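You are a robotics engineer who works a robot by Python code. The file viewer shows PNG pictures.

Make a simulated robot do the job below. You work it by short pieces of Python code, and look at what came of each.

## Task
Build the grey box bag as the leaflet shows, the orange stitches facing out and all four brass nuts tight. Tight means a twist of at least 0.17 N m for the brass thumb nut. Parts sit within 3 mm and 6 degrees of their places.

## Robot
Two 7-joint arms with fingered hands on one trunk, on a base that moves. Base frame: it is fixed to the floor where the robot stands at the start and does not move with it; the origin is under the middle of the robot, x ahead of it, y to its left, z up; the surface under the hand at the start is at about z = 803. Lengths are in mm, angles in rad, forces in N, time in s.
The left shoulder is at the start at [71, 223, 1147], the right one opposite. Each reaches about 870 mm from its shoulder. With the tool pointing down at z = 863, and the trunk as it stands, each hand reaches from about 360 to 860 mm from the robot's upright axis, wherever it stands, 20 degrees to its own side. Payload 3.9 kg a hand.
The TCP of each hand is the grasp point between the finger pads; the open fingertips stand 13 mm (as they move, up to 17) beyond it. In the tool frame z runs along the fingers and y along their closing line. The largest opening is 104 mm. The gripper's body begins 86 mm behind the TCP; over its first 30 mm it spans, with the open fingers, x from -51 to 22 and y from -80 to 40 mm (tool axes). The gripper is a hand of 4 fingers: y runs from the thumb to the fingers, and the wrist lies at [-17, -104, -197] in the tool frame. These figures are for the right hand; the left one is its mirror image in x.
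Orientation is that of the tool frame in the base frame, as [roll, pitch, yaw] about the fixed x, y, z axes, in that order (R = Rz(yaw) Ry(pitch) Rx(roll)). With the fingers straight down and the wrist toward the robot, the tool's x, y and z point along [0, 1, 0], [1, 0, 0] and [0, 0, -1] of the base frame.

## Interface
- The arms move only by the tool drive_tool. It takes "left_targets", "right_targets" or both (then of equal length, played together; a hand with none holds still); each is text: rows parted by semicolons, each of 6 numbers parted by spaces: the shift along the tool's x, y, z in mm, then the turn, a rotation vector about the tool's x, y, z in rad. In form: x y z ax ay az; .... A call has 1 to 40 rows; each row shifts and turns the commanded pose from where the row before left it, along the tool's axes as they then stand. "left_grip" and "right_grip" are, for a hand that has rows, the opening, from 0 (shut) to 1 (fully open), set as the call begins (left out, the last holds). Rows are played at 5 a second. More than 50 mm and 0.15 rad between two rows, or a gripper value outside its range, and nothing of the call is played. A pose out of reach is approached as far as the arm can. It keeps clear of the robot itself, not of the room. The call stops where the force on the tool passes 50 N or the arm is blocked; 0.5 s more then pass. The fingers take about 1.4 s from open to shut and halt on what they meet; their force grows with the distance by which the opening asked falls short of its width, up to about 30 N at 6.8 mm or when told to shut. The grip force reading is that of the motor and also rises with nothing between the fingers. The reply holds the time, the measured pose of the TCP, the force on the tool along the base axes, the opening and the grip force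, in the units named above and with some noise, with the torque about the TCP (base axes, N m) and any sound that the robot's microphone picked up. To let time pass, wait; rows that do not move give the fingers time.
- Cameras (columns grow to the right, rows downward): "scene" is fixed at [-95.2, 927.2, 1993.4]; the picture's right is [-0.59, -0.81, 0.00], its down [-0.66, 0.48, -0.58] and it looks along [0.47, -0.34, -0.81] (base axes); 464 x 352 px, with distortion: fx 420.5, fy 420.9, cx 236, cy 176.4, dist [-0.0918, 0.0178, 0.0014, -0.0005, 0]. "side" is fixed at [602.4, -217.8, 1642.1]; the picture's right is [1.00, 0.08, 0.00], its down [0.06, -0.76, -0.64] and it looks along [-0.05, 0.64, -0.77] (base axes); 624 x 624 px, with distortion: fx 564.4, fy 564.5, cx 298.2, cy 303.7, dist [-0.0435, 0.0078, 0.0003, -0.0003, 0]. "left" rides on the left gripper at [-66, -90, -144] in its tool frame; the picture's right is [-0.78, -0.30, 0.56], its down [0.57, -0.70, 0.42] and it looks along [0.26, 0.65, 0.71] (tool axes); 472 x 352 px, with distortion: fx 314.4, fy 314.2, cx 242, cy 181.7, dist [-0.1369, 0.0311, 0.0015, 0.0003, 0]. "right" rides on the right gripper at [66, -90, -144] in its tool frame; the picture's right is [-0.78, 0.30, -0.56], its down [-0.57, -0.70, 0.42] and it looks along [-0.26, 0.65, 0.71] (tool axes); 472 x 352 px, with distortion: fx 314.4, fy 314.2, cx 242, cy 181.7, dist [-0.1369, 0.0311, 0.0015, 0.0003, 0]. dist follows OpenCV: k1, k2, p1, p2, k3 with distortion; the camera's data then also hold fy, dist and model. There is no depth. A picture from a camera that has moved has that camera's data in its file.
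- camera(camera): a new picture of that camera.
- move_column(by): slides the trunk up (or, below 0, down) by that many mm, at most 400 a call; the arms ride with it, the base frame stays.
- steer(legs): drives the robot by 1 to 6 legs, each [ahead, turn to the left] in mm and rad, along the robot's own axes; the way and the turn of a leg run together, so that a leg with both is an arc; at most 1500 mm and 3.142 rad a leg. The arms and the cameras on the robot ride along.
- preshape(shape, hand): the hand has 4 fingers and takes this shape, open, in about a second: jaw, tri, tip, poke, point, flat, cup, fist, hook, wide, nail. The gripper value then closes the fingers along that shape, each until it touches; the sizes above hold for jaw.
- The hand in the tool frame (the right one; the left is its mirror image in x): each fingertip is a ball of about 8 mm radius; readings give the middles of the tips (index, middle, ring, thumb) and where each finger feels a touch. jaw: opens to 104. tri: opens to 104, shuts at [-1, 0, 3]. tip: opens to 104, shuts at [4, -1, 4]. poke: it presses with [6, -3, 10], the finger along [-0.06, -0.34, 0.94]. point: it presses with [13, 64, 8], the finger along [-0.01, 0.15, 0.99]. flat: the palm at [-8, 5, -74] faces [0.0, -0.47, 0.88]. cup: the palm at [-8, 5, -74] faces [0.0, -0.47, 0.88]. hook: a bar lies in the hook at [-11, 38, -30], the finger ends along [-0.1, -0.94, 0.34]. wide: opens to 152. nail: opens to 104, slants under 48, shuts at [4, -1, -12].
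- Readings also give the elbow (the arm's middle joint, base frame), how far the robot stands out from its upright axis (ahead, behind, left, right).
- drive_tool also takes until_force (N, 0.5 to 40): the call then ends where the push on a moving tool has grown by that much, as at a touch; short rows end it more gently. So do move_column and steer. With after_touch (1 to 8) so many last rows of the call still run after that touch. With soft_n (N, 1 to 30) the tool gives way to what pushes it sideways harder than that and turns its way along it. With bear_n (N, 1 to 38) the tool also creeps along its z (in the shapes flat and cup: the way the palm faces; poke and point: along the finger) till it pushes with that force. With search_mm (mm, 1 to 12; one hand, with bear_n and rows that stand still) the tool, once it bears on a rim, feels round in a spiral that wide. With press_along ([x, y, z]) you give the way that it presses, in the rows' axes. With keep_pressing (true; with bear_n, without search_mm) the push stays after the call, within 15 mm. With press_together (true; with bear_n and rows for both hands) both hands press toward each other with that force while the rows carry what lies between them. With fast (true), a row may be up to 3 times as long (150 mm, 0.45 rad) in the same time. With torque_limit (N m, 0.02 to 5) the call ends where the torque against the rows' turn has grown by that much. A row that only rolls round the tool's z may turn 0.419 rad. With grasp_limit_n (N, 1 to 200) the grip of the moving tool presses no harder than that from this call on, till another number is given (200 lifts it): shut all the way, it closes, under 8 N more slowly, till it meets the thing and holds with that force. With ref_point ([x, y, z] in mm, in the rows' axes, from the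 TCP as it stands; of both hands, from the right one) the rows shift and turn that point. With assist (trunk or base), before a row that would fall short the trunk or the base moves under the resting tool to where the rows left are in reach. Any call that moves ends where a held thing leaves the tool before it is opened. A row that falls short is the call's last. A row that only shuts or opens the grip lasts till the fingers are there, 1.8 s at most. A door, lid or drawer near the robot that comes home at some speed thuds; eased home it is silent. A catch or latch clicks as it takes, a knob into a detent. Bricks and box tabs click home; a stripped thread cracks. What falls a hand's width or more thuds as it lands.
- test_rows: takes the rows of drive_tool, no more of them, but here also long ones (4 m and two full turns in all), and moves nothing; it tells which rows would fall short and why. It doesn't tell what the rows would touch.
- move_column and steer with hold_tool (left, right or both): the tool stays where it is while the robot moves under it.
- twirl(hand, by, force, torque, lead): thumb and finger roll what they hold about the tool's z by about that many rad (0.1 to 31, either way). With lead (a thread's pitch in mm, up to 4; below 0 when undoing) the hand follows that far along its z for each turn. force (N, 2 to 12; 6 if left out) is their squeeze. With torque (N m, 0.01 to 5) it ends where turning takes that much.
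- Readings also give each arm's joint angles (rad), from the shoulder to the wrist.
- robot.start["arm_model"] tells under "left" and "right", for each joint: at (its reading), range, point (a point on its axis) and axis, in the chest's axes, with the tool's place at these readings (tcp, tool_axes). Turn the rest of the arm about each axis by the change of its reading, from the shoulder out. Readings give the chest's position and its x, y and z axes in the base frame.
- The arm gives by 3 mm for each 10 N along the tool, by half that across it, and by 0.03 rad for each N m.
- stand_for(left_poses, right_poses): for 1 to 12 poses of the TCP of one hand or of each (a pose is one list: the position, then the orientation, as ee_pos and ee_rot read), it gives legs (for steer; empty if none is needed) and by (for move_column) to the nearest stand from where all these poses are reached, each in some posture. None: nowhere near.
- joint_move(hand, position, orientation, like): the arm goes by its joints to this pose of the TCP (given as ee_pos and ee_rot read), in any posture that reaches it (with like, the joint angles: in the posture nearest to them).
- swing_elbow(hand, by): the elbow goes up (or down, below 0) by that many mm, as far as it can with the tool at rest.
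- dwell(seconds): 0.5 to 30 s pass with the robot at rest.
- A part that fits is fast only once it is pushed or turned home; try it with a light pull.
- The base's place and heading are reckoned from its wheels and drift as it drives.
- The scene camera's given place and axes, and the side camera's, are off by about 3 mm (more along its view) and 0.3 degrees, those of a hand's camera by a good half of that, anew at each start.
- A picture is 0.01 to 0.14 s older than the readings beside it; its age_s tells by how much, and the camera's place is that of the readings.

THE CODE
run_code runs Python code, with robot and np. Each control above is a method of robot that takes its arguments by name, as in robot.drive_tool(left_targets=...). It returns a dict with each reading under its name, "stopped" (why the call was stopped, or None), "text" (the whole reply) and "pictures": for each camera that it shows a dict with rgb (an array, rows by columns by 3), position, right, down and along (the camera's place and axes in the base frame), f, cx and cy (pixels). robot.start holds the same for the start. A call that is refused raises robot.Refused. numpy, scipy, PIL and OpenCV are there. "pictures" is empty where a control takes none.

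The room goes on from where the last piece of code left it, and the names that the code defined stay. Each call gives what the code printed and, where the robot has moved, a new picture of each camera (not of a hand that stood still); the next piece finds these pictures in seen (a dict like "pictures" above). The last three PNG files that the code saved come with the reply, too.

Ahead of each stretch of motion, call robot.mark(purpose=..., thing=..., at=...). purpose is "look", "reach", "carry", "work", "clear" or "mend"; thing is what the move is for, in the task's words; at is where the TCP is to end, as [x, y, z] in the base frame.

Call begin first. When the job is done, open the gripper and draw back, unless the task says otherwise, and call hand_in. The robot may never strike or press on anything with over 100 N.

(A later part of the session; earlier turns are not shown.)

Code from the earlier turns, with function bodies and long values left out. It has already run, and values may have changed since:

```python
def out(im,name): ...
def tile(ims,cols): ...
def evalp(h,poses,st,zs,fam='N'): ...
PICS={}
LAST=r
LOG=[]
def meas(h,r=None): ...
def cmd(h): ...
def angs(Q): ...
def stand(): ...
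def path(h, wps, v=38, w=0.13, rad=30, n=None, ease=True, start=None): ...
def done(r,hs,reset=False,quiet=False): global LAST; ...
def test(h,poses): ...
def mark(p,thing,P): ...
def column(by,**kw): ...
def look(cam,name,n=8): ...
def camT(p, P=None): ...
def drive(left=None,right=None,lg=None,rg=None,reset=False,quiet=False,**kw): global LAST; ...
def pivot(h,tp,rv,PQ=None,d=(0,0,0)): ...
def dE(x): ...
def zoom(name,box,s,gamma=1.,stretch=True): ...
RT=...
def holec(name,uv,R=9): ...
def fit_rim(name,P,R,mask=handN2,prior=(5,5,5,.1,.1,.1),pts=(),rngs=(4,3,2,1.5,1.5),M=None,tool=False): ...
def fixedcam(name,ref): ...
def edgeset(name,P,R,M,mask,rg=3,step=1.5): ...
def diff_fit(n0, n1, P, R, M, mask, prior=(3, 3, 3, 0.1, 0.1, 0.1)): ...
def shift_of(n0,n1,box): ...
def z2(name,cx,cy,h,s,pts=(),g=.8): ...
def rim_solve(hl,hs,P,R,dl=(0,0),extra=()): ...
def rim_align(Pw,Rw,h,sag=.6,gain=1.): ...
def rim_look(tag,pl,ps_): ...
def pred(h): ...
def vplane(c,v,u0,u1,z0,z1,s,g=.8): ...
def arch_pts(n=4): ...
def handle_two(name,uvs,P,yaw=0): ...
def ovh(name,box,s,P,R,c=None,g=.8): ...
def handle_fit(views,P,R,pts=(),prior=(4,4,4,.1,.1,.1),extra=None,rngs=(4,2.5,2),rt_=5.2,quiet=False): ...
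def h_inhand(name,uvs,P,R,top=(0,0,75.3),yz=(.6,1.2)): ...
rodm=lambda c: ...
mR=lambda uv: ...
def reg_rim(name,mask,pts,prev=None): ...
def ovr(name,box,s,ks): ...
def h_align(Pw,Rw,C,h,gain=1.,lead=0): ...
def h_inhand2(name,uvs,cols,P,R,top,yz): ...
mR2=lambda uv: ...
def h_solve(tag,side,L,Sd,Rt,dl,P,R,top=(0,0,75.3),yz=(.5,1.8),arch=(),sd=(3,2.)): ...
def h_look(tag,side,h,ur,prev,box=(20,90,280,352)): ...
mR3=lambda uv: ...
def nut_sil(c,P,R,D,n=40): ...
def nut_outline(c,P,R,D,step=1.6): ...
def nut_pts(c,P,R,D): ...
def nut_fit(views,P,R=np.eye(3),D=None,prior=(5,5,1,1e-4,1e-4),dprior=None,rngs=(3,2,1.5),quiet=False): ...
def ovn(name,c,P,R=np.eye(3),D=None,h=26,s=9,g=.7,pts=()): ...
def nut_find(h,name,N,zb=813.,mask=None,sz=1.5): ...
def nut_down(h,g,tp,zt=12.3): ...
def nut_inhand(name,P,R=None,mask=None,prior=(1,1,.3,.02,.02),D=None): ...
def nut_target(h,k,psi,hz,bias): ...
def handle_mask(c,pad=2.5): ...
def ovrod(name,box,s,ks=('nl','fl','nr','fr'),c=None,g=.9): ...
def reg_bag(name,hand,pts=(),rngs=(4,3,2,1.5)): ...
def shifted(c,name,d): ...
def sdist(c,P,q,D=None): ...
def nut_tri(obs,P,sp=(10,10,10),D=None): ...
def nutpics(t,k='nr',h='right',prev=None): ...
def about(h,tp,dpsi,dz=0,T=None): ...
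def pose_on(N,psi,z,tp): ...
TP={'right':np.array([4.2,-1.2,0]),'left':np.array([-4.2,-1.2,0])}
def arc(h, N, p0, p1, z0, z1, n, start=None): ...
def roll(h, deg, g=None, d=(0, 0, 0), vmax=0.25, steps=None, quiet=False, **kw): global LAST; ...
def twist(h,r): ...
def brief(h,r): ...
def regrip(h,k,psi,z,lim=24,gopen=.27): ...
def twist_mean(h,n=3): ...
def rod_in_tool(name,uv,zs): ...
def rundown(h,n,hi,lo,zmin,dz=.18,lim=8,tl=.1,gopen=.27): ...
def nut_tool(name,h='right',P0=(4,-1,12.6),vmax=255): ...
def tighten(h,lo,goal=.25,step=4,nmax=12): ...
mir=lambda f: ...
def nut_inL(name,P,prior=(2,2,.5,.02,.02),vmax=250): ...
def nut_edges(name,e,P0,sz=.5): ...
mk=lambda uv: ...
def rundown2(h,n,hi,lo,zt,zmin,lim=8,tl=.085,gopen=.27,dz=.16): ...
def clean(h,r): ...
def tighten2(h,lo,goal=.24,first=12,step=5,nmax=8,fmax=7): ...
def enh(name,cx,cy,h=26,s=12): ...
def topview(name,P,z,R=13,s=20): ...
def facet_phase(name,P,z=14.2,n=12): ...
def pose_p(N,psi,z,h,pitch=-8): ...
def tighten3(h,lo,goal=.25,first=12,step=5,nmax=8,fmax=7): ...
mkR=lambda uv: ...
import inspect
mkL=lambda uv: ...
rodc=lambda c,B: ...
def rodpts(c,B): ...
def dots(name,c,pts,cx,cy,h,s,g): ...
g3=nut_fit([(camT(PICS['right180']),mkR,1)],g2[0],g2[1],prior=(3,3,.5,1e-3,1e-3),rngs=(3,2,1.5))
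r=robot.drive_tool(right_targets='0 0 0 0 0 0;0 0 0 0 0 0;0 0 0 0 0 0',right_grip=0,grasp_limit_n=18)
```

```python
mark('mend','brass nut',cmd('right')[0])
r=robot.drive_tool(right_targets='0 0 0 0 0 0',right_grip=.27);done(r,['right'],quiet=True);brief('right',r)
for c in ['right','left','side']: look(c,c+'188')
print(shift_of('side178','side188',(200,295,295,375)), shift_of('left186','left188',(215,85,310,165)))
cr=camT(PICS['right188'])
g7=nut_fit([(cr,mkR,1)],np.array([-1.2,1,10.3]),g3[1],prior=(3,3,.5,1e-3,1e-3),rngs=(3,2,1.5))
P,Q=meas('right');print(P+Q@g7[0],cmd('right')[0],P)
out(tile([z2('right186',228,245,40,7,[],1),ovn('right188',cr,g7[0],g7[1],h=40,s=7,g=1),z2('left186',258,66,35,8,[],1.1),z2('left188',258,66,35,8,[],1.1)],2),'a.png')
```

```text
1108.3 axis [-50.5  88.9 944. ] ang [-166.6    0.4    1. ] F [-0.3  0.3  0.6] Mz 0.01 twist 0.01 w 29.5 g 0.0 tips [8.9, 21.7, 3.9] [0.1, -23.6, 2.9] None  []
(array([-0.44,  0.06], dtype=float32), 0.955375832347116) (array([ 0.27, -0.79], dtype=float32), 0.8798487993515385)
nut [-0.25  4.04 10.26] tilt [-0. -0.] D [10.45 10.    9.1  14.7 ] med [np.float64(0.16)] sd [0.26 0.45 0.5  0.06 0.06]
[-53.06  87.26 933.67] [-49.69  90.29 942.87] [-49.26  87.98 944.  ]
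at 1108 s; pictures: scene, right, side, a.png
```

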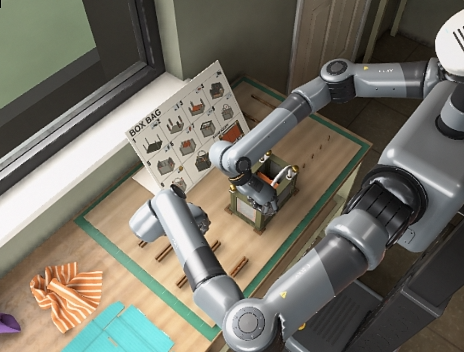

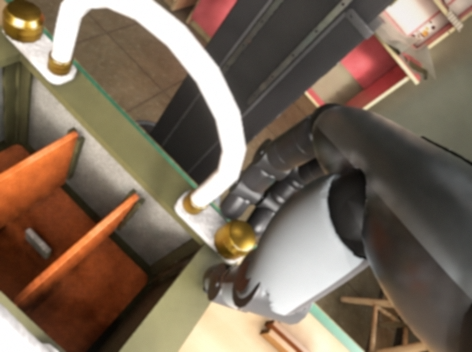

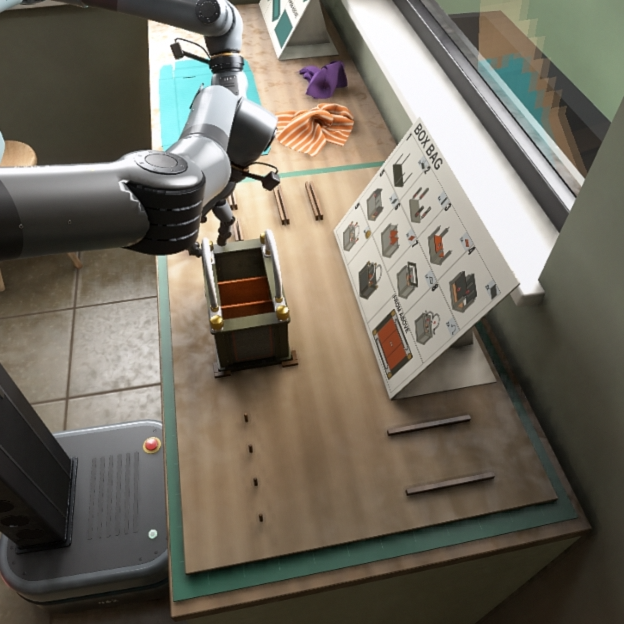

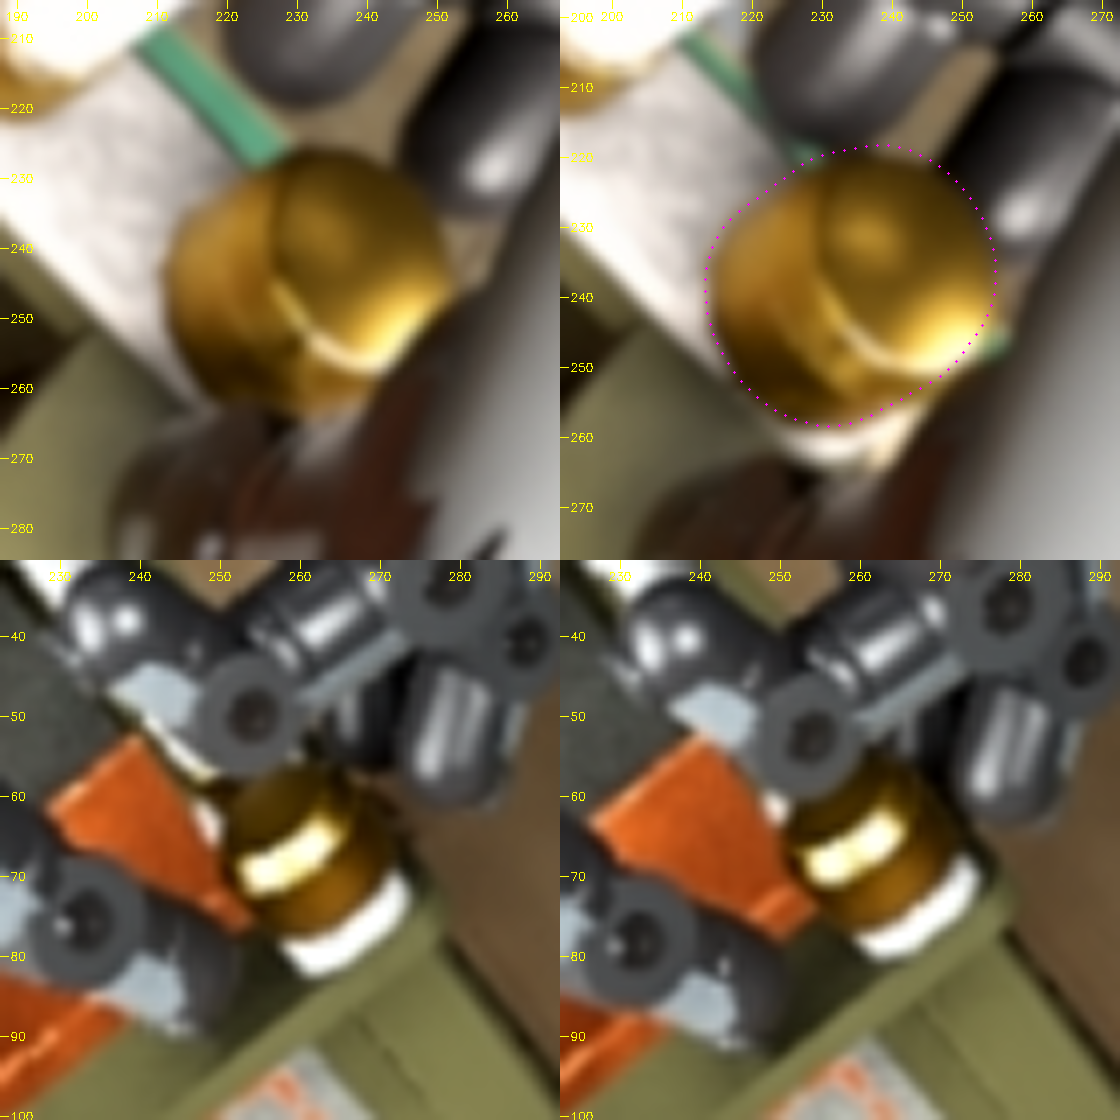

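```python
look('scene','scene188')
for box in [(225,85,285,110),(235,105,285,140),(240,140,275,165),(275,110,310,150),(170,90,215,135),(350,140,440,240)]:
    for n0 in ['left176','left178','left186']:
        try: print(box,n0,*shift_of(n0,'left188',box))
        except Exception as e: print(box,n0,'fail')
out(tile([zoom('left178',(190,60,330,190),4,.8),zoom('left188',(190,60,330,190),4,.8),zoom('side178',(195,270,315,390),4,.6),zoom('side188',(195,270,315,390),4,.6)],2),'a.png')
```

```text
(225, 85, 285, 110) left176 [ 0.95 -1.16] 0.496767421442031
(225, 85, 285, 110) left178 [ 1.31 -0.79] 0.5497615904867668
(225, 85, 285, 110) left186 [-0.03 -0.58] 0.7783740961796423
(235, 105, 285, 140) left176 [ 0.86 -1.5 ] 0.9495037988165822
(235, 105, 285, 140) left178 [ 1.36 -1.08] 0.9419228401495267
(235, 105, 285, 140) left186 [ 0.52 -1.18] 0.946711574056791
(240, 140, 275, 165) left176 [ 1.09 -1.62] 0.9784799864412647
(240, 140, 275, 165) left178 [ 1.5  -1.28] 0.9790580051882896
(240, 140, 275, 165) left186 [ 0.83 -1.51] 0.9758049002957513
(275, 110, 310, 150) left176 [ 0.73 -1.22] 0.9714690854628528
(275, 110, 310, 150) left178 [ 1.15 -0.81] 0.9766411462673557
(275, 110, 310, 150) left186 [ 0.4  -0.89] 0.9714483041051836
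(170, 90, 215, 135) left176 [ 0.95 -1.04] 0.8658817307202411
(170, 90, 215, 135) left178 [ 1.45 -0.65] 0.88692119493425
(170, 90, 215, 135) left186 [ 0.76 -0.77] 0.8845097098452194
(350, 140, 440, 240) left176 [-0.07 -0.32] 0.9719654144506411
(350, 140, 440, 240) left178 [0.4  0.05] 0.9877963021521969
(350, 140, 440, 240) left186 [ 0.56 -0.06] 0.9885766927480839
at 1108 s; pictures: a.png
```

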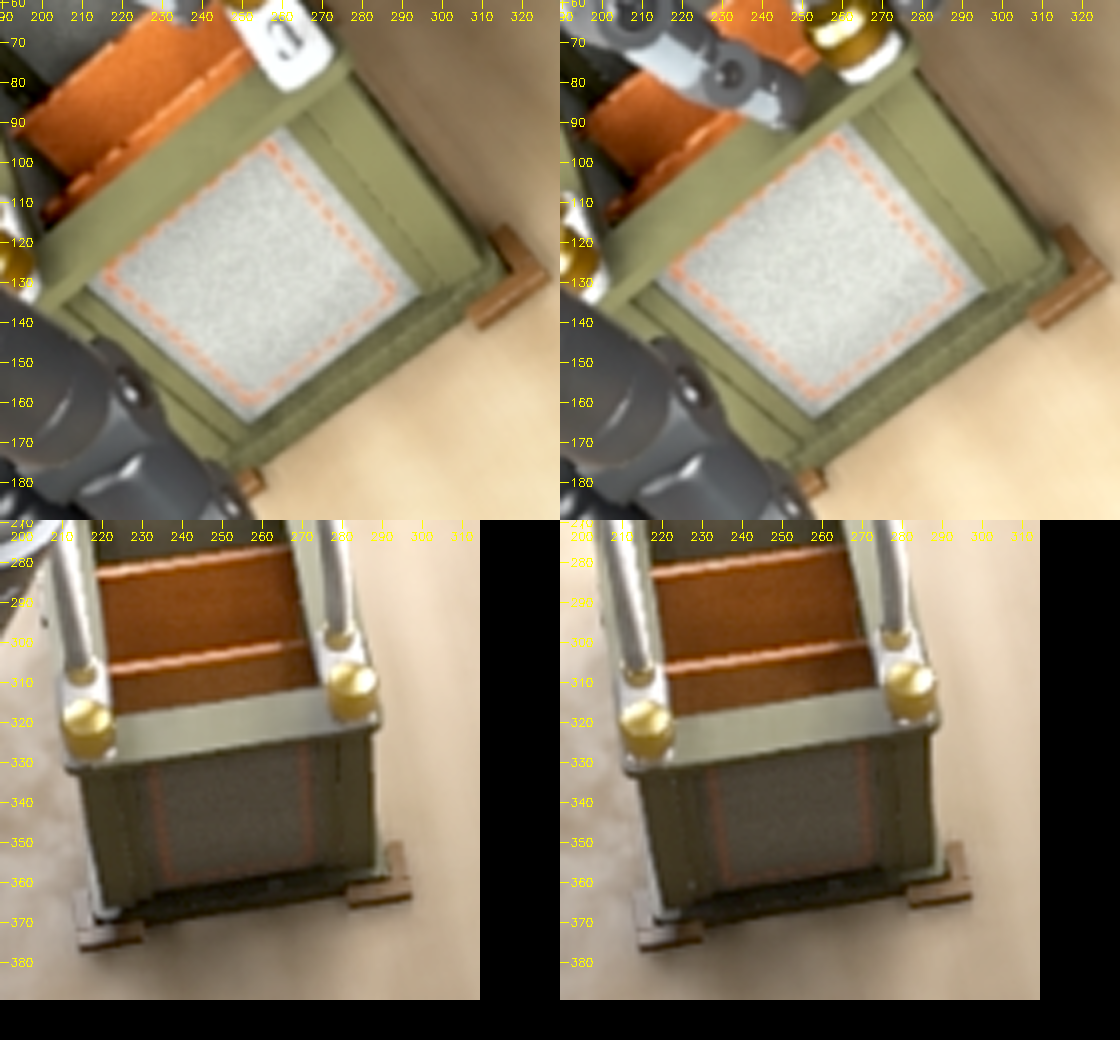

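```python
mark('work','brass nut',cmd('right')[0])
P,Q=cmd('right')
r=drive(right=[(P+[-2.2,-2.0,.3],Q)],quiet=True);brief('right',r)
r=robot.drive_tool(right_targets='0 0 0 0 0 0',right_grip=0,grasp_limit_n=10);done(r,['right'],quiet=True);brief('right',r);print(r['right_fingertips'],r['right_moment'])
```

```text
1108.8 axis [-53.6  86.9 943.2] ang [-166.6    0.1    0.4] F [-1.2 -0.6  0.5] Mz 0.01 twist 0.01 w 30.1 g 0.0 tips [8.9, 21.7, 3.9] [0.1, -23.6, 2.9] None  []
1110.3 axis [-53.8  87.2 943.5] ang [-166.8    0.2    0.3] F [ 0.2 -0.5  0.7] Mz -0.01 twist -0.01 w 15.1 g 7.7 tips [8.2, 14.3, 4.2] [0.8, -17.7, 3.2] [[6.4, 10.3, 8.2], [-7.5, 8.9, 4.2], None, [-1.4, -10.6, 2.5]]  []
[[8.2, 14.3, 4.2], [-11.2, 14.4, 3.9], [-29.2, -7.3, -57.1], [0.8, -17.7, 3.2]] [-0.05, 0.02, -0.01]
at 1110 s; pictures: scene, right, side
```

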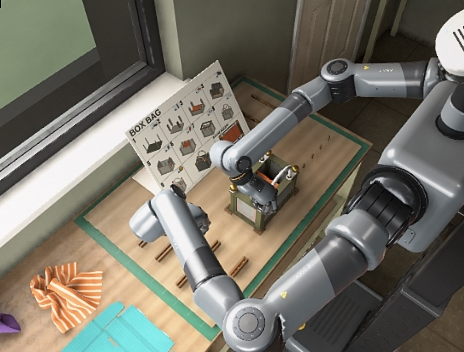

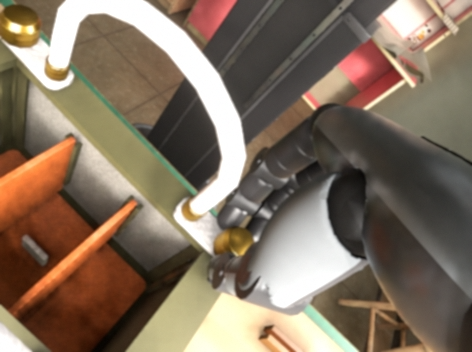

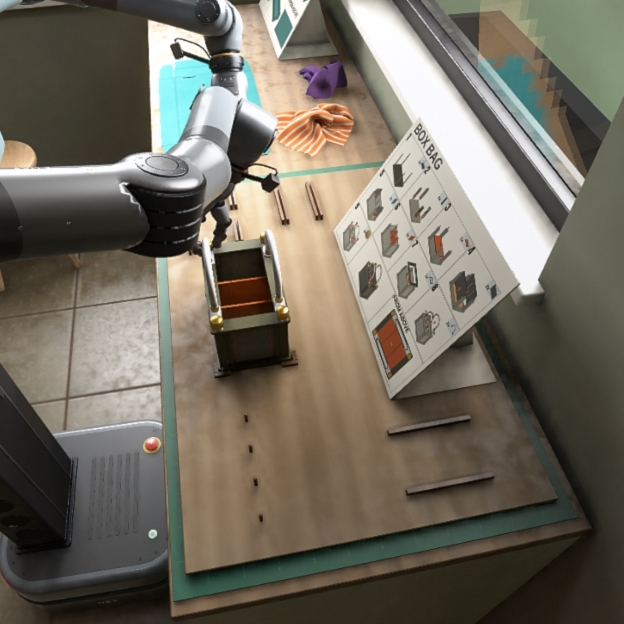

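```python
def tighten4(h,lo,goal=.25,first=12,step=6,nmax=10,fmax=7,g0=14):
    ax=lambda r:(lambda P,Q:P+Q@TP[h])(*meas(h,r));a0=ax(LAST);ts=[];res='more';lim=g0
    for i in range(nmax):
        s=first if i==0 else step
        psi=angs(cmd(h)[1])[0];psi=lo+((psi-lo+180)%360-180)
        if psi-s<lo or psi>lo+150:res='range';break
        T0=cmd(h);n=2 if s>8 else 1
        r=drive(**{h:[pivot(h,TP[h],(0,0,-s*(j+1)/n),T0) for j in range(n)]},quiet=True,grasp_limit_n=lim);brief(h,r);t=twist(h,r)
        if r['stopped']:res='stop';break
        if (ts and t<max(ts)-.09) or abs(ax(r)[2]-a0[2])>3 or np.linalg.norm((ax(r)-a0)[:2])>5 or r[h+'_width']<8:res='slip';break
        if np.linalg.norm(r[h+'_contact_force'])>fmax:res='force';break
        ts.append(t);lim=float(np.clip(max(lim,12+130*max(ts)),g0,30))
        if len(ts)>1 and (np.mean(ts[-2:])>=goal or t>goal+.04):res='tight';break
    r=robot.drive_tool(**{h+'_targets':'0 0 0 0 0 0',h+'_grip':.28});done(r,[h],quiet=True);brief(h,r);return res
print(tighten4('right',144,goal=.245))
```

```text
1111.2 axis [-53.8  87.  943.4] ang [-178.9    0.2    0.1] F [ 0.6 -0.9  1.5] Mz 0.08 twist 0.08 w 12.8 g 14.0 tips [7.8, 11.9, 3.6] [-1.8, -16.2, 1.4] [[4.3, 8.8, 5.9], [-6.8, 8.9, 4.0], None, [-2.2, -10.8, 1.3]]  []
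1112.0 axis [-54.2  85.7 943.4] ang [175.2   0.    0. ] F [ 1.5 -2.1  1.1] Mz 0.12 twist 0.12 w 11.0 g 22.1 tips [7.8, 11.2, 3.0] [-1.8, -14.9, 1.6] [[4.0, 7.6, 3.7], [-7.8, 8.3, 6.9], None, [-2.3, -9.6, 0.6]]  []
1112.6 axis [-54.1  86.1 943.5] ang [169.4  -0.2   0. ] F [ 0.  -3.2  1.8] Mz 0.19 twist 0.19 w 11.0 g 27.5 tips [7.8, 11.2, 3.0] [-1.8, -14.9, 1.6] [[4.5, 8.2, 3.6], [-8.3, 10.0, 11.2], None, [-2.2, -9.5, 1.8]]  []
1113.2 axis [-55.1  87.3 943. ] ang [163.6  -0.1  -0.3] F [ 1.5 -1.9  2.1] Mz 0.31 twist 0.31 w 9.9 g 30.5 tips [8.4, 9.9, 2.6] [-1.8, -14.9, 1.6] [[4.1, 6.5, 3.1], [-10.1, 10.4, 10.9], None, [-1.9, -10.1, 1.9]]  []
1114.7 axis [-53.1  88.3 941.3] ang [163.1   0.    0.1] F [0.1 0.2 2.7] Mz 0.00 twist 0.00 w 28.4 g 0.1 tips [8.7, 21.9, 3.6] [0.3, -23.9, 3.4] None  []
tight
at 1115 s; pictures: scene, right, side
```

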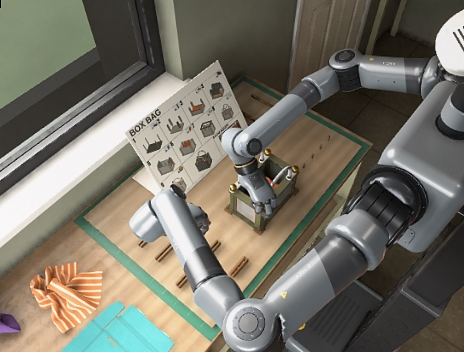

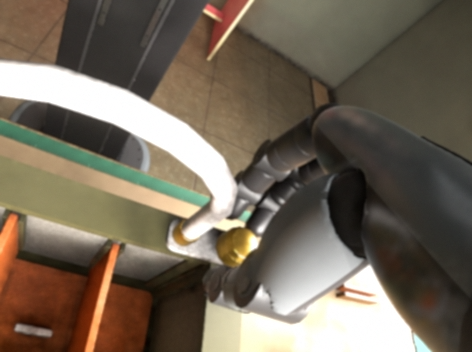

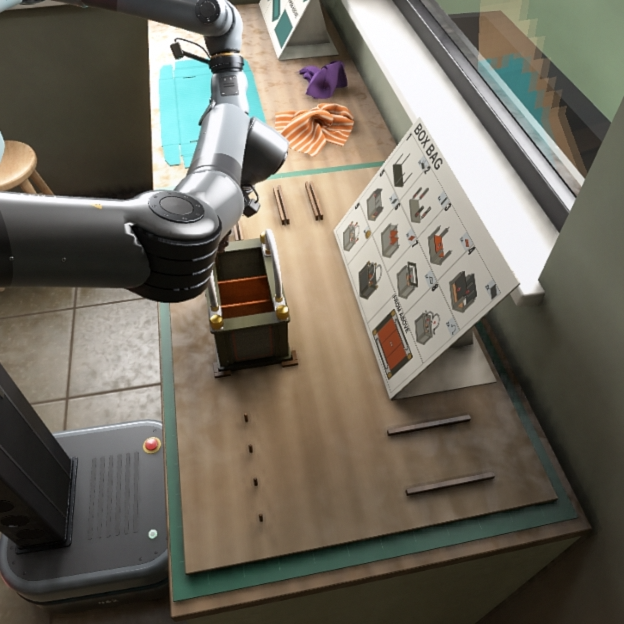

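```python
r=roll('right',-28,d=(0,0,-1.2),vmax=.25)
look('right','right189');look('left','left189')
cr=camT(PICS['right189'])
P,Q=meas('right')
g7=nut_fit([(cr,mkR,1)],np.array([-1.2,1,P[2]-933.6]),g3[1],prior=(3,3,.3,1e-3,1e-3),rngs=(3,2,1.5))
print(P+Q@g7[0],cmd('right')[0],P)
out(tile([ovn('right189',cr,g7[0],g7[1],h=40,s=7,g=1),z2('left189',258,66,35,8,[],1.1)],2),'a.png')
```

```text
1115.7 axis [-52.5  85.9 943.2] ang [-168.9   -0.1    0.2] F [0.3 0.6 0.8] Mz -0.02 twist -0.02 w 28.8 g 0.1 tips [8.7, 21.9, 3.6] [0.4, -23.0, 2.2] None  []
nut [-2.21 -0.67  9.61] tilt [-0. -0.] D [10.45 10.    9.1  14.7 ] med [np.float64(0.16)] sd [0.22 0.52 0.3  0.06 0.06]
[-50.99  87.22 933.6 ] [-51.92  88.25 944.37] [-51.26  84.9  943.2 ]
at 1116 s; pictures: scene, right, side, a.png
```

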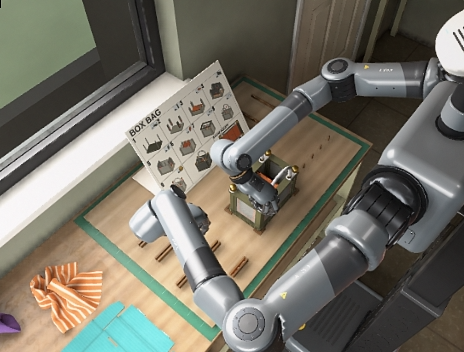

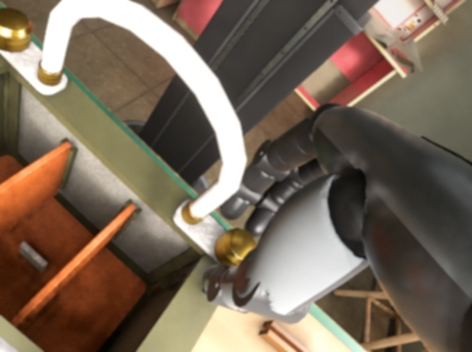

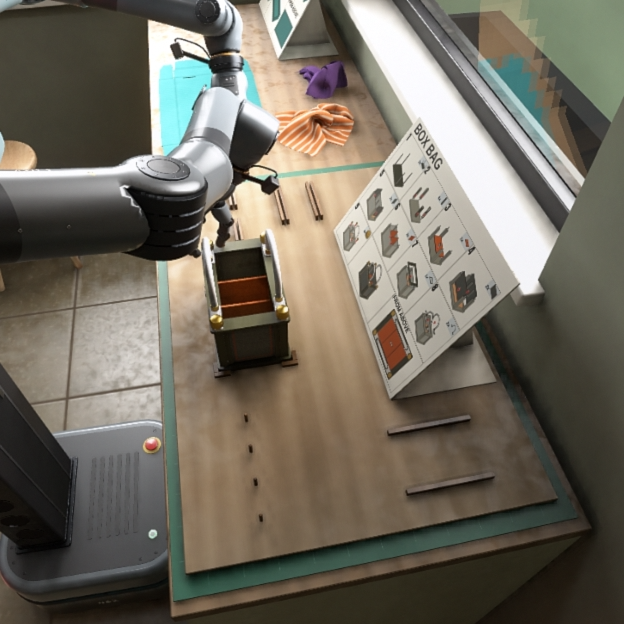

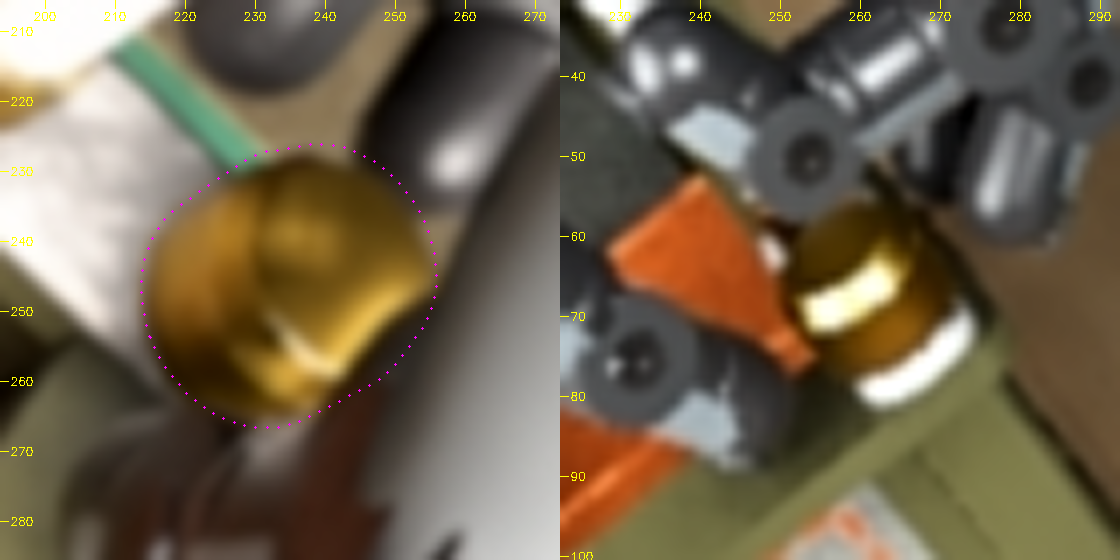

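```python
P,Q=cmd('right')
r=drive(right=[(P+[1.7,1.0,1.6],Q)],quiet=True);brief('right',r)
r=robot.drive_tool(right_targets='0 0 0 0 0 0',right_grip=0,grasp_limit_n=12);done(r,['right'],quiet=True);brief('right',r);print(r['right_fingertips'],r['right_moment'],cmd('right')[0],meas('right')[0])
```

```text
1116.1 axis [-52.2  88.  944.8] ang [-169.     0.1    0.3] F [-0.7  0.1  0.2] Mz 0.00 twist -0.00 w 28.8 g 0.0 tips [8.7, 21.9, 3.6] [0.4, -23.0, 2.2] None  []
1117.2 axis [-52.2  87.5 944.4] ang [-169.     0.2    0.1] F [-0.7 -1.1  0. ] Mz -0.05 twist -0.05 w 14.5 g 12.2 tips [8.7, 13.0, 3.5] [0.7, -15.4, 3.4] [[5.2, 9.0, 4.7], [-8.7, 10.3, 2.5], None, [-2.6, -10.2, 1.8]]  []
[[8.7, 13.0, 3.5], [-10.6, 14.7, 4.3], [-30.3, -6.8, -55.5], [0.7, -15.4, 3.4]] [-0.04, -0.03, -0.05] [-50.22  89.25 945.97] [-51.02  86.5  944.4 ]
at 1117 s; pictures: scene, right, side
```

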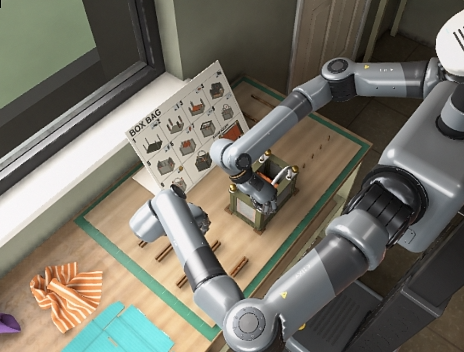

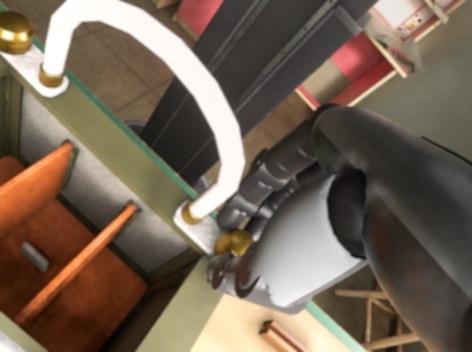

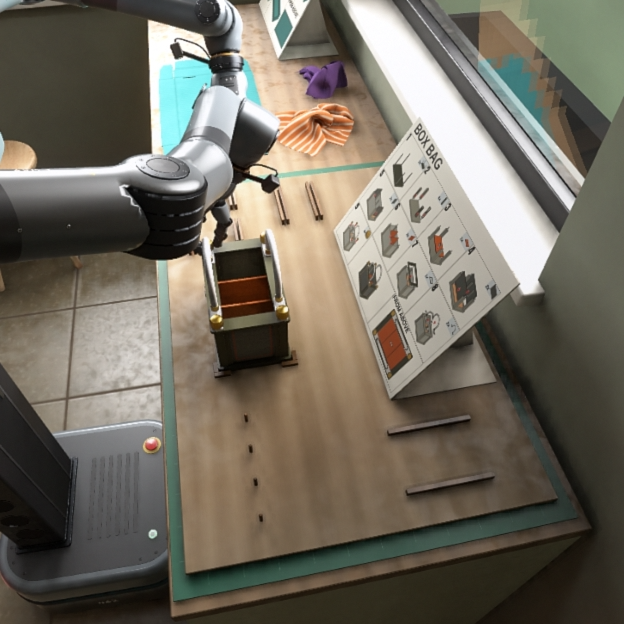

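```python
print(tighten4('right',144,goal=.245,first=10,step=5,nmax=9,g0=24))
```

```text
1118.1 axis [-50.7  86.4 945. ] ang [-178.9    0.1    0.3] F [-1.5 -3.8 -0.7] Mz 0.09 twist 0.08 w 11.8 g 24.5 tips [8.1, 11.9, 3.9] [-1.7, -14.6, 1.5] [[5.5, 8.6, 4.0], [-10.7, 10.1, 2.8], None, [-2.3, -10.0, 1.9]]  []
1118.7 axis [-51.5  86.5 945.5] ang [176.3   0.2   0.1] F [-0.7 -3.1  0.2] Mz 0.15 twist 0.15 w 11.0 g 24.6 tips [8.1, 11.3, 4.0] [-1.7, -14.6, 1.5] [[5.6, 7.3, 4.2], [-9.4, 9.8, 4.0], None, [-3.4, -9.9, 0.2]]  []
1119.3 axis [-51.7  86.5 945.5] ang [171.4   0.    0. ] F [-0.9 -4.4  0.1] Mz 0.17 twist 0.17 w 10.6 g 30.0 tips [7.6, 10.2, 3.6] [-0.7, -13.8, 1.9] [[5.0, 7.3, 3.5], [-9.5, 10.9, 3.8], None, [-2.2, -8.9, 0.8]]  []
1119.9 axis [-51.4  87.  944.1] ang [166.4   0.1  -0.1] F [-1.2 -2.  -0.2] Mz 0.17 twist 0.17 w 10.5 g 30.3 tips [7.6, 10.2, 3.6] [-0.7, -13.8, 1.9] [[4.4, 7.0, 3.0], [-9.8, 11.8, 4.0], None, [-1.7, -8.8, 1.5]]  []
1120.4 axis [-51.8  87.2 943.9] ang [161.6  -0.1   0. ] F [-1.5 -3.   0. ] Mz 0.20 twist 0.20 w 10.4 g 29.8 tips [7.6, 10.2, 3.6] [-0.7, -13.8, 1.9] [[4.8, 7.7, 3.2], [-9.0, 11.5, 3.5], None, [-2.1, -9.2, 1.0]]  []
1121.0 axis [-52.4  87.3 943.7] ang [156.3  -0.3   0. ] F [-1.3 -3.7  1.3] Mz 0.18 twist 0.18 w 10.5 g 29.7 tips [7.6, 10.2, 3.6] [-0.2, -13.2, 1.4] [[5.1, 7.0, 2.7], [-8.5, 10.3, 4.7], None, [-1.3, -8.9, 1.2]]  []
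1121.6 axis [-52.5  86.2 944.7] ang [151.6   0.2  -0.1] F [-2.  -3.4 -0.8] Mz 0.25 twist 0.25 w 10.8 g 30.1 tips [7.6, 10.2, 3.6] [-0.2, -13.2, 1.4] [[3.7, 7.4, 3.2], [-9.1, 11.1, 4.8], None, [0.2, -8.8, 2.5]]  []
1122.1 axis [-53.2  87.3 944.9] ang [146.7  -0.1   0.1] F [-1.9 -5.5  0.4] Mz 0.28 twist 0.28 w 9.6 g 29.8 tips [6.8, 8.7, 3.0] [1.7, -14.3, 1.9] [[3.5, 5.2, 1.5], [-9.1, 11.3, 3.5], None, [2.3, -12.8, 5.5]]  []
1124.7 axis [-52.9  85.4 944.4] ang [147.5  -0.2   0.4] F [-0.2  0.8  0.5] Mz -0.01 twist -0.01 w 30.7 g 0.2 tips [9.3, 22.4, 3.8] [0.9, -23.7, 3.4] None  []
tight
at 1125 s; pictures: scene, right, side
```

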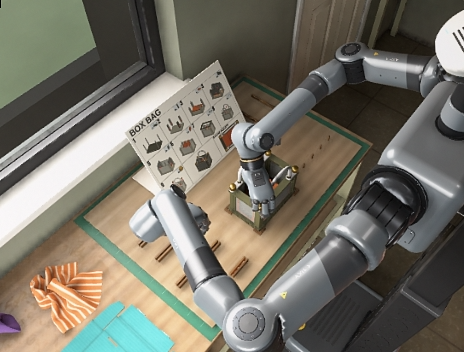

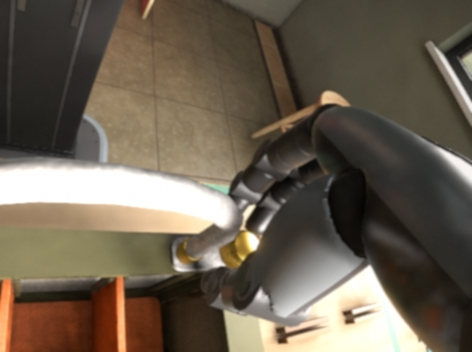

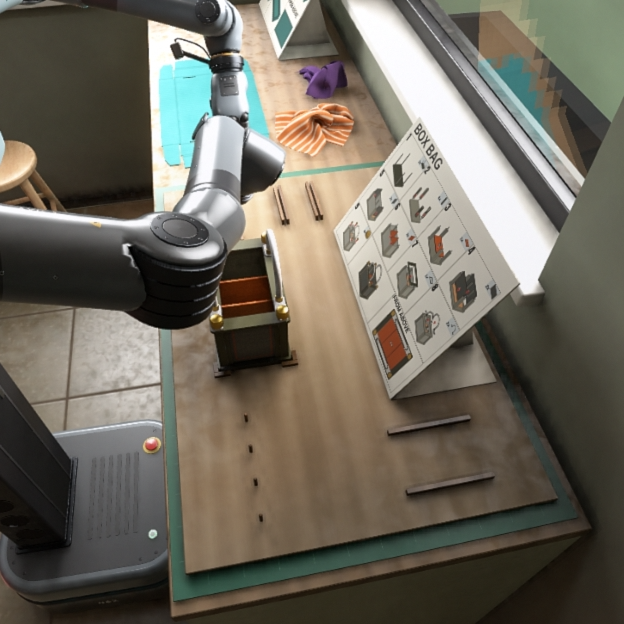

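```python
def br2(j,h):
    q=LOG[j];P,Q=meas(h,q);t=q.get(h+'_touch')
    print(j,h[0],q['time'],(P+Q@TP[h]).round(1),'psi %.1f'%angs(Q)[0],'F',np.round(q[h+'_contact_force'],1),'tw %.2f'%twist(h,q),'w',q[h+'_width'],'g',q[h+'_grasp_force'],'tz',[None if x is None else x[2] for x in t] if t else None)
for j,q in enumerate(LOG):
    if 845<q['time']<958:
        for h in ['left','right']:
            P,Q=meas(h,q)
            if np.linalg.norm(P[:2]-RT['fl'][:2])<25 and P[2]<975: br2(j,h)
```

```text
352 l 847.4 [ 54.8  89.2 945.9] psi -25.9 F [-0.1  0.8 -0.2] tw 0.04 w 14.1 g 7.6 tz [4.1, 3.9, None, 2.8]
353 l 850.1 [ 54.8  88.5 946.8] psi 46.0 F [ 0.5  0.3 -0.2] tw 0.03 w 27.3 g 0.1 tz None
354 l 852.6 [ 55.5  88.6 945.9] psi -26.2 F [-0.2  0.4  0.4] tw 0.02 w 14.4 g 7.8 tz [4.3, 2.8, None, 3.8]
355 l 855.3 [ 56.1  88.1 945.5] psi 46.2 F [ 0.2  0.  -0.9] tw -0.02 w 27.8 g 0.1 tz None
356 l 858.1 [ 55.2  88.6 944.1] psi -26.0 F [-0.2 -1.9 -0.3] tw 0.01 w 13.7 g 8.0 tz [2.9, 3.2, None, 3.4]
357 l 860.8 [ 53.1  88.5 945.6] psi 46.0 F [0.1 0.2 0.1] tw -0.04 w 27.4 g 0.2 tz None
358 l 863.7 [ 54.4  89.7 945.7] psi -26.0 F [ 1.3 -0.3  0.8] tw 0.04 w 14.9 g 5.8 tz [4.1, 4.8, None, 4.5]
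359 l 866.4 [ 52.8  89.1 946.7] psi 46.0 F [ 0.3  0.5 -0.6] tw -0.03 w 26.8 g 0.1 tz None
360 l 869.1 [ 55.5  88.6 948.6] psi -26.1 F [1.3 1.1 3.5] tw 0.09 w 13.1 g 5.2 tz [6.9, 7.2, None, 5.6]
361 l 872.0 [ 52.2  90.  944.8] psi 36.0 F [ 0.1 -0.1  0.3] tw -0.04 w 29.5 g 0.1 tz None
362 l 873.1 [ 54.7  89.7 945. ] psi 36.0 F [0.9 0.  0.2] tw -0.03 w 16.1 g 17.4 tz [3.1, 2.7, None, 2.6]
363 l 873.8 [ 53.8  90.3 945.2] psi 30.3 F [-0.9 -0.1  1.9] tw 0.07 w 12.9 g 25.2 tz [3.8, 2.5, None, 2.7]
364 l 874.5 [ 54.1  90.  945.6] psi 24.5 F [0.3 1.5 0.2] tw 0.07 w 12.0 g 25.1 tz [3.8, 2.3, None, 2.8]
365 l 875.2 [ 54.3  89.9 945.5] psi 18.4 F [ 0.   1.6 -1. ] tw 0.11 w 12.0 g 25.0 tz [4.5, 2.8, None, 3.4]
366 l 875.8 [ 54.1  90.  945.4] psi 12.1 F [2.3 1.2 1.1] tw 0.11 w 12.0 g 25.1 tz [4.5, 3.2, None, 3.5]
367 l 876.3 [ 54.3  90.  945.5] psi 6.3 F [1.  1.1 1. ] tw 0.12 w 12.0 g 25.2 tz [3.1, 3.5, None, 2.6]
368 l 877.0 [ 54.3  89.8 945.5] psi 0.1 F [0.9 2.8 0.6] tw 0.12 w 11.9 g 24.8 tz [3.8, 3.8, None, 3.0]
369 l 877.6 [ 54.3  89.9 945.5] psi -5.5 F [1.8 1.1 1.6] tw 0.11 w 11.9 g 25.1 tz [4.1, 4.0, None, 4.0]
370 l 878.1 [ 54.6  89.7 945.5] psi -11.7 F [0.6 2.3 1.8] tw 0.17 w 11.5 g 25.1 tz [4.1, 4.0, None, 2.3]
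371 l 878.6 [ 54.7  87.3 944.9] psi -11.7 F [1.2 2.3 1.7] tw 0.19 w 12.1 g 24.9 tz [4.2, 4.7, None, 3.1]
372 l 879.1 [ 54.6  87.2 944.9] psi -11.7 F [1.3 2.3 0.7] tw 0.14 w 12.1 g 24.8 tz [4.2, 4.4, None, 2.3]
373 l 881.4 [ 54.   88.6 945.3] psi 35.2 F [-0.6  0.2 -0.2] tw 0.01 w 29.8 g 0.0 tz None
374 l 882.9 [ 53.9  88.2 945.4] psi 34.9 F [-0.5 -1.4  1. ] tw -0.04 w 14.6 g 24.9 tz [3.1, 3.1, None, 4.4]
375 l 884.0 [ 53.9  91.2 945.3] psi 14.3 F [-3.7  1.   2.8] tw 0.17 w 14.1 g 25.0 tz [3.6, 5.3, None, 4.5]
376 l 884.6 [ 54.   91.4 945.4] psi 8.2 F [-1.7  0.8  2.6] tw 0.21 w 13.9 g 24.8 tz [3.0, 5.4, None, 4.3]
377 l 885.3 [ 55.3  91.5 950.7] psi 2.1 F [-0.9  5.3 10.7] tw 0.03 w 10.3 g 24.7 tz [5.4, 7.6, None, 6.9]
378 l 885.8 [ 56.2  93.3 951. ] psi 2.1 F [ 0.2  6.  12.2] tw 0.03 w 5.5 g 25.0 tz [6.3, 8.5, None, 7.5]
379 l 886.3 [ 56.6  93.4 951.3] psi 2.1 F [ 0.2  6.1 11.8] tw 0.09 w 4.4 g 24.6 tz [7.1, 8.6, None, 7.0]
380 l 889.6 [ 54.   89.4 942.9] psi 30.1 F [-1.   0.3  0.5] tw 0.03 w 29.2 g 0.1 tz None
381 l 891.1 [ 54.5  91.1 941.6] psi 29.9 F [ 0.6  2.1 -1.3] tw 0.02 w 13.5 g 24.1 tz [4.2, 10.0, None, 0.4]
382 l 891.9 [ 53.6  93.  941.6] psi 17.5 F [-2.   4.7 -0.8] tw 0.19 w 11.7 g 24.9 tz [3.7, 9.9, None, 1.6]
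383 l 892.4 [ 53.3  93.4 941.5] psi 12.7 F [-1.4  5.   0.7] tw 0.17 w 11.7 g 25.2 tz [4.2, 10.5, None, 1.6]
384 l 893.0 [ 53.   92.5 941.2] psi 7.5 F [-5.6  7.7 -0.3] tw 0.17 w 11.6 g 24.8 tz [3.8, 9.9, None, 1.8]
385 l 893.5 [ 53.2  92.3 941.6] psi 7.5 F [-3.3  7.1  0.9] tw 0.00 w 11.3 g 25.2 tz [4.1, 9.9, None, 0.8]
386 l 894.0 [ 54.6  92.3 940.9] psi 7.3 F [-2.3  8.8  1.2] tw -0.02 w 6.9 g 24.9 tz [4.7, 7.4, None, -0.4]
387 l 897.1 [ 55.2  87.2 943.3] psi 33.0 F [ 0.3 -0.1 -0.2] tw 0.00 w 30.2 g 0.2 tz None
388 l 898.5 [ 54.2  86.4 943.3] psi 32.9 F [0.2 1.1 0.1] tw -0.01 w 13.8 g 20.3 tz [4.0, 12.4, None, 1.5]
389 l 899.4 [ 54.3  90.8 941.8] psi 21.2 F [-2.1  3.4 -0.4] tw 0.18 w 12.3 g 30.4 tz [3.9, 11.8, None, 0.9]
390 l 900.0 [ 54.6  90.1 943.2] psi 15.5 F [-2.2  4.9 -0.3] tw 0.22 w 11.5 g 30.7 tz [3.7, 12.0, None, 1.0]
391 l 900.7 [ 54.   90.7 942.6] psi 9.4 F [-3.   6.6 -0.2] tw 0.24 w 11.4 g 29.8 tz [4.2, 12.7, None, 1.6]
392 l 903.8 [ 54.6  94.7 964.1] psi 14.0 F [-0.3  0.5 -0.8] tw 0.02 w 29.5 g 0.0 tz None
393 l 904.7 [ 54.6  94.6 963.9] psi 13.9 F [-0.2  0.1 -0.4] tw -0.03 w 93.5 g 0.1 tz None
394 l 907.3 [ 53.4  91.  942.6] psi 27.8 F [-1.2  0.2 -0.6] tw 0.04 w 29.8 g 0.0 tz None
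395 l 909.1 [ 53.7  92.4 941.9] psi 28.2 F [ 0.7  0.4 -1.3] tw 0.15 w 15.6 g 27.1 tz [2.7, None, None, 0.5]
396 l 910.0 [ 54.1  91.7 943.7] psi 18.3 F [ 0.9  1.8 -1.1] tw 0.18 w 15.2 g 27.1 tz [3.8, None, None, 0.5]
397 l 910.6 [ 53.2  88.7 943.2] psi 13.2 F [ 1.  -2.6 -3.3] tw 0.08 w 14.1 g 27.0 tz [3.1, None, None, -0.3]
398 l 911.2 [ 54.9  88.3 942.4] psi 8.2 F [ 0.6 -4.8 -4. ] tw 0.11 w 14.0 g 27.2 tz [3.2, None, None, 1.2]
399 l 911.9 [ 55.   88.5 942.8] psi 3.1 F [-0.3 -4.8 -2.9] tw 0.10 w 14.0 g 26.9 tz [3.8, None, None, 1.0]
400 l 912.5 [ 53.   86.4 947.2] psi -2.2 F [-3.3 -5.1  1.1] tw -0.01 w 12.2 g 22.4 tz None
401 l 913.1 [ 54.8  86.8 950.2] psi -2.4 F [-3.  -5.4  5.3] tw -0.02 w 3.5 g 6.9 tz [4.8, None, None, None]
402 l 913.9 [ 53.3  88.9 950.3] psi -2.5 F [-4.5  0.   2.5] tw -0.01 w 0.7 g 13.8 tz None
403 l 917.2 [ 42.8  87.2 951.5] psi -2.2 F [-1.4  0.5  0.4] tw 0.01 w 0.0 g 20.5 tz None
404 l 919.3 [ 54.9  85.  967. ] psi 14.3 F [-0.5  0.   0.7] tw -0.01 w 0.0 g 27.4 tz None
405 l 920.2 [ 54.9  85.  967. ] psi 14.3 F [-0.3  0.5  0.4] tw -0.02 w 94.2 g 0.0 tz None
406 l 922.5 [ 53.5  89.4 945.5] psi 34.0 F [ 0.3 -0.4 -0.2] tw 0.01 w 29.3 g 0.0 tz None
407 l 924.0 [ 54.4  89.3 943.4] psi 34.2 F [-0.7  0.4 -0.9] tw -0.01 w 12.7 g 29.8 tz [4.3, 2.3, None, 1.0]
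408 l 925.3 [ 54.8  91.4 944.5] psi 22.2 F [-0.6 -1.  -1.2] tw 0.05 w 12.0 g 30.0 tz [4.4, 5.1, None, 1.2]
409 l 926.1 [ 54.8  91.8 944.2] psi 17.6 F [-3.2  0.1 -1.9] tw 0.13 w 11.7 g 30.2 tz [3.2, 5.8, None, 1.3]
410 l 926.6 [ 54.8  91.9 944.1] psi 12.4 F [-1.9  1.5 -1.2] tw 0.10 w 11.7 g 29.4 tz [3.2, 6.5, None, 0.4]
411 l 927.2 [ 54.3  90.9 942.7] psi 7.4 F [-2.1  0.4 -0.6] tw 0.23 w 11.3 g 30.1 tz [4.5, 6.8, None, 1.0]
412 l 927.8 [ 54.6  90.9 942.9] psi 2.3 F [-1.5 -0.3 -0.9] tw 0.17 w 10.9 g 30.1 tz [3.0, 6.9, None, 0.8]
413 l 928.6 [ 54.7  91.2 942.9] psi -2.2 F [-2.2  3.4  0.3] tw 0.29 w 10.8 g 30.1 tz [2.8, 7.3, None, 2.6]
414 l 929.1 [ 54.7  91.2 942.9] psi -2.2 F [-2.5  3.1 -0.3] tw 0.29 w 10.8 g 30.2 tz [2.6, 7.2, None, 1.7]
415 l 929.6 [ 54.6  91.3 942.9] psi -2.2 F [-1.7  3.8  0.8] tw 0.24 w 10.8 g 30.3 tz [2.6, 6.5, None, 1.2]
416 l 930.1 [ 59.1  89.9 946. ] psi -2.9 F [5.2 6.9 3.2] tw -0.02 w 8.9 g 29.9 tz [-1.2, None, None, None]
417 l 930.6 [ 59.9  89.1 947.1] psi -2.9 F [7.5 4.7 3.2] tw 0.01 w 2.6 g 29.7 tz [-0.7, None, None, None]
418 l 932.1 [ 65.   88.3 946.6] psi -3.0 F [ 4.1  1.1 -0.4] tw 0.04 w 0.1 g 30.3 tz [-1.6, None, None, None]
420 l 937.9 [ 51.5  86.1 965.4] psi 22.2 F [ 0.1 -0.6 -0.9] tw 0.03 w 0.1 g 30.3 tz None
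421 l 941.2 [ 51.5  86.4 965.2] psi 22.1 F [ 0.1 -0.7  0.4] tw -0.02 w 28.2 g 0.0 tz None
422 l 943.1 [ 52.4  86.7 945.8] psi 25.8 F [ 0.  -0.4  0.6] tw -0.02 w 28.4 g 0.1 tz None
423 l 944.2 [ 50.6  85.2 950.3] psi 25.9 F [-2.3 -0.2  8.9] tw 0.02 w 15.3 g 27.5 tz [9.2, 10.9, None, 5.8]
424 l 946.9 [ 51.7  86.4 944.3] psi 25.9 F [ 0.2  0.5 -0.2] tw -0.02 w 30.3 g 0.0 tz None
425 l 948.4 [ 51.7  86.4 943.9] psi 25.9 F [0.7 0.5 0.4] tw 0.00 w 15.9 g 21.3 tz [4.0, 4.0, None, 2.8]
426 l 949.3 [ 51.7  89.4 945.1] psi 14.5 F [ 0.6  3.  -0.5] tw 0.08 w 15.4 g 30.0 tz [3.5, 4.7, None, 3.8]
427 l 950.0 [ 50.8  87.3 951.7] psi 9.2 F [-3.6  3.  12.3] tw 0.15 w 11.5 g 29.9 tz [8.2, 11.5, None, 7.0]
428 l 951.9 [ 50.5  87.4 951.1] psi 9.2 F [-0.8  0.3 -0.3] tw 0.05 w 28.4 g 0.0 tz None
at 1125 s; pictures: none, as the robot has not moved
```

```python
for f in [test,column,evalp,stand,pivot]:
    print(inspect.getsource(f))
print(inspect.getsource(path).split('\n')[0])
for j,q in enumerate(LOG):
    P,Q=meas('right',q)
    if np.linalg.norm(P[:2]-RT['nr'][:2])<25 and P[2]<948 and q['right_grasp_force']>15: br2(j,'right')
```

```text
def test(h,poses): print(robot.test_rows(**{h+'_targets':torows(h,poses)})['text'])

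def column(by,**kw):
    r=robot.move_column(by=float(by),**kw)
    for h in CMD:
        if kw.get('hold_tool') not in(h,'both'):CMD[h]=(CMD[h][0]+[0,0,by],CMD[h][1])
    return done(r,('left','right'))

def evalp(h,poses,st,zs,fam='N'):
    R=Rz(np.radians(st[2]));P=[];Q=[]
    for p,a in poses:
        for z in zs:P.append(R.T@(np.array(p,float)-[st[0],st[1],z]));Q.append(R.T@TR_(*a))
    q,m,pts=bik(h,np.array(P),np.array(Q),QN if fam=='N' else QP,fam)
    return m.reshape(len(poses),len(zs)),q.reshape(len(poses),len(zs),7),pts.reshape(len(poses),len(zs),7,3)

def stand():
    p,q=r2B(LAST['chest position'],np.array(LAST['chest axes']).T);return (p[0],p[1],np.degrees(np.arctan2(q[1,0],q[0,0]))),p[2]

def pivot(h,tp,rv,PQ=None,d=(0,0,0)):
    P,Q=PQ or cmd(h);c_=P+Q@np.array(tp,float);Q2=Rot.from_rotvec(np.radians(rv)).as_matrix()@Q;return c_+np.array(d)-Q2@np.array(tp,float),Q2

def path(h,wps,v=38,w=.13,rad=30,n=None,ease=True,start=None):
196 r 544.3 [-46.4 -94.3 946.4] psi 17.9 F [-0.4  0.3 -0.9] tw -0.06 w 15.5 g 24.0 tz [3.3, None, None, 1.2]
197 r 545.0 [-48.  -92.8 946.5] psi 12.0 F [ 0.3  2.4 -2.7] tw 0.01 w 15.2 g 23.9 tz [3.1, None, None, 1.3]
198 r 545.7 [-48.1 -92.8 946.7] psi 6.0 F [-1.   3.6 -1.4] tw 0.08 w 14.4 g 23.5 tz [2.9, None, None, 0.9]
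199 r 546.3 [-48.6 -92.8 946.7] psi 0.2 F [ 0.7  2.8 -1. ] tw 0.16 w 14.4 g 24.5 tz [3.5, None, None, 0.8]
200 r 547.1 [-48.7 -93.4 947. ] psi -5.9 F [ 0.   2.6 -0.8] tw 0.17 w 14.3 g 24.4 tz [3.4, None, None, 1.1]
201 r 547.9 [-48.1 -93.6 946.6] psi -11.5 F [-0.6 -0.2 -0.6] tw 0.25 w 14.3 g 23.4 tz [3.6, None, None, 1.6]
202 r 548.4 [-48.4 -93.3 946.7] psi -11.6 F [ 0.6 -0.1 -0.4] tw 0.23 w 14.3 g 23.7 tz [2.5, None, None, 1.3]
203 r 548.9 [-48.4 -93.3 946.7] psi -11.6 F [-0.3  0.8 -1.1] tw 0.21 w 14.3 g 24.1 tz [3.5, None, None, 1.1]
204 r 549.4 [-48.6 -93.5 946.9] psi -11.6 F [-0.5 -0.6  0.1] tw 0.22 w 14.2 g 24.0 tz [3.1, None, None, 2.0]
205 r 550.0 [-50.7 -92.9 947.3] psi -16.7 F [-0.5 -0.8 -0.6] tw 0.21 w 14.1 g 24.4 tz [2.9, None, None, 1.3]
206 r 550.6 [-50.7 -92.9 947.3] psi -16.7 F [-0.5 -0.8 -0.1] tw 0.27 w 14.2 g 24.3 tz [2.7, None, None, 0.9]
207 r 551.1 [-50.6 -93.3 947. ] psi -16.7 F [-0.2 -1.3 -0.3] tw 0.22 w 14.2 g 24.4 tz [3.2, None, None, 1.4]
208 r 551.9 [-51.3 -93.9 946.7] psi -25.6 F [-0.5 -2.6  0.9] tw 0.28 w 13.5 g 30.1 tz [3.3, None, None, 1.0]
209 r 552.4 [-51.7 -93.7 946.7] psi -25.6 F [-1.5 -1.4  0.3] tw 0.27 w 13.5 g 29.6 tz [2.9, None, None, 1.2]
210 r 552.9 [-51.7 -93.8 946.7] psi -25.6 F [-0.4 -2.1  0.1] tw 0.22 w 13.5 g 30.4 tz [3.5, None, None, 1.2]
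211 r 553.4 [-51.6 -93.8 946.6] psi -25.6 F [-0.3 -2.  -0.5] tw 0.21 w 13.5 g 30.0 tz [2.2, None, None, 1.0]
at 1125 s; pictures: none, as the robot has not moved
```

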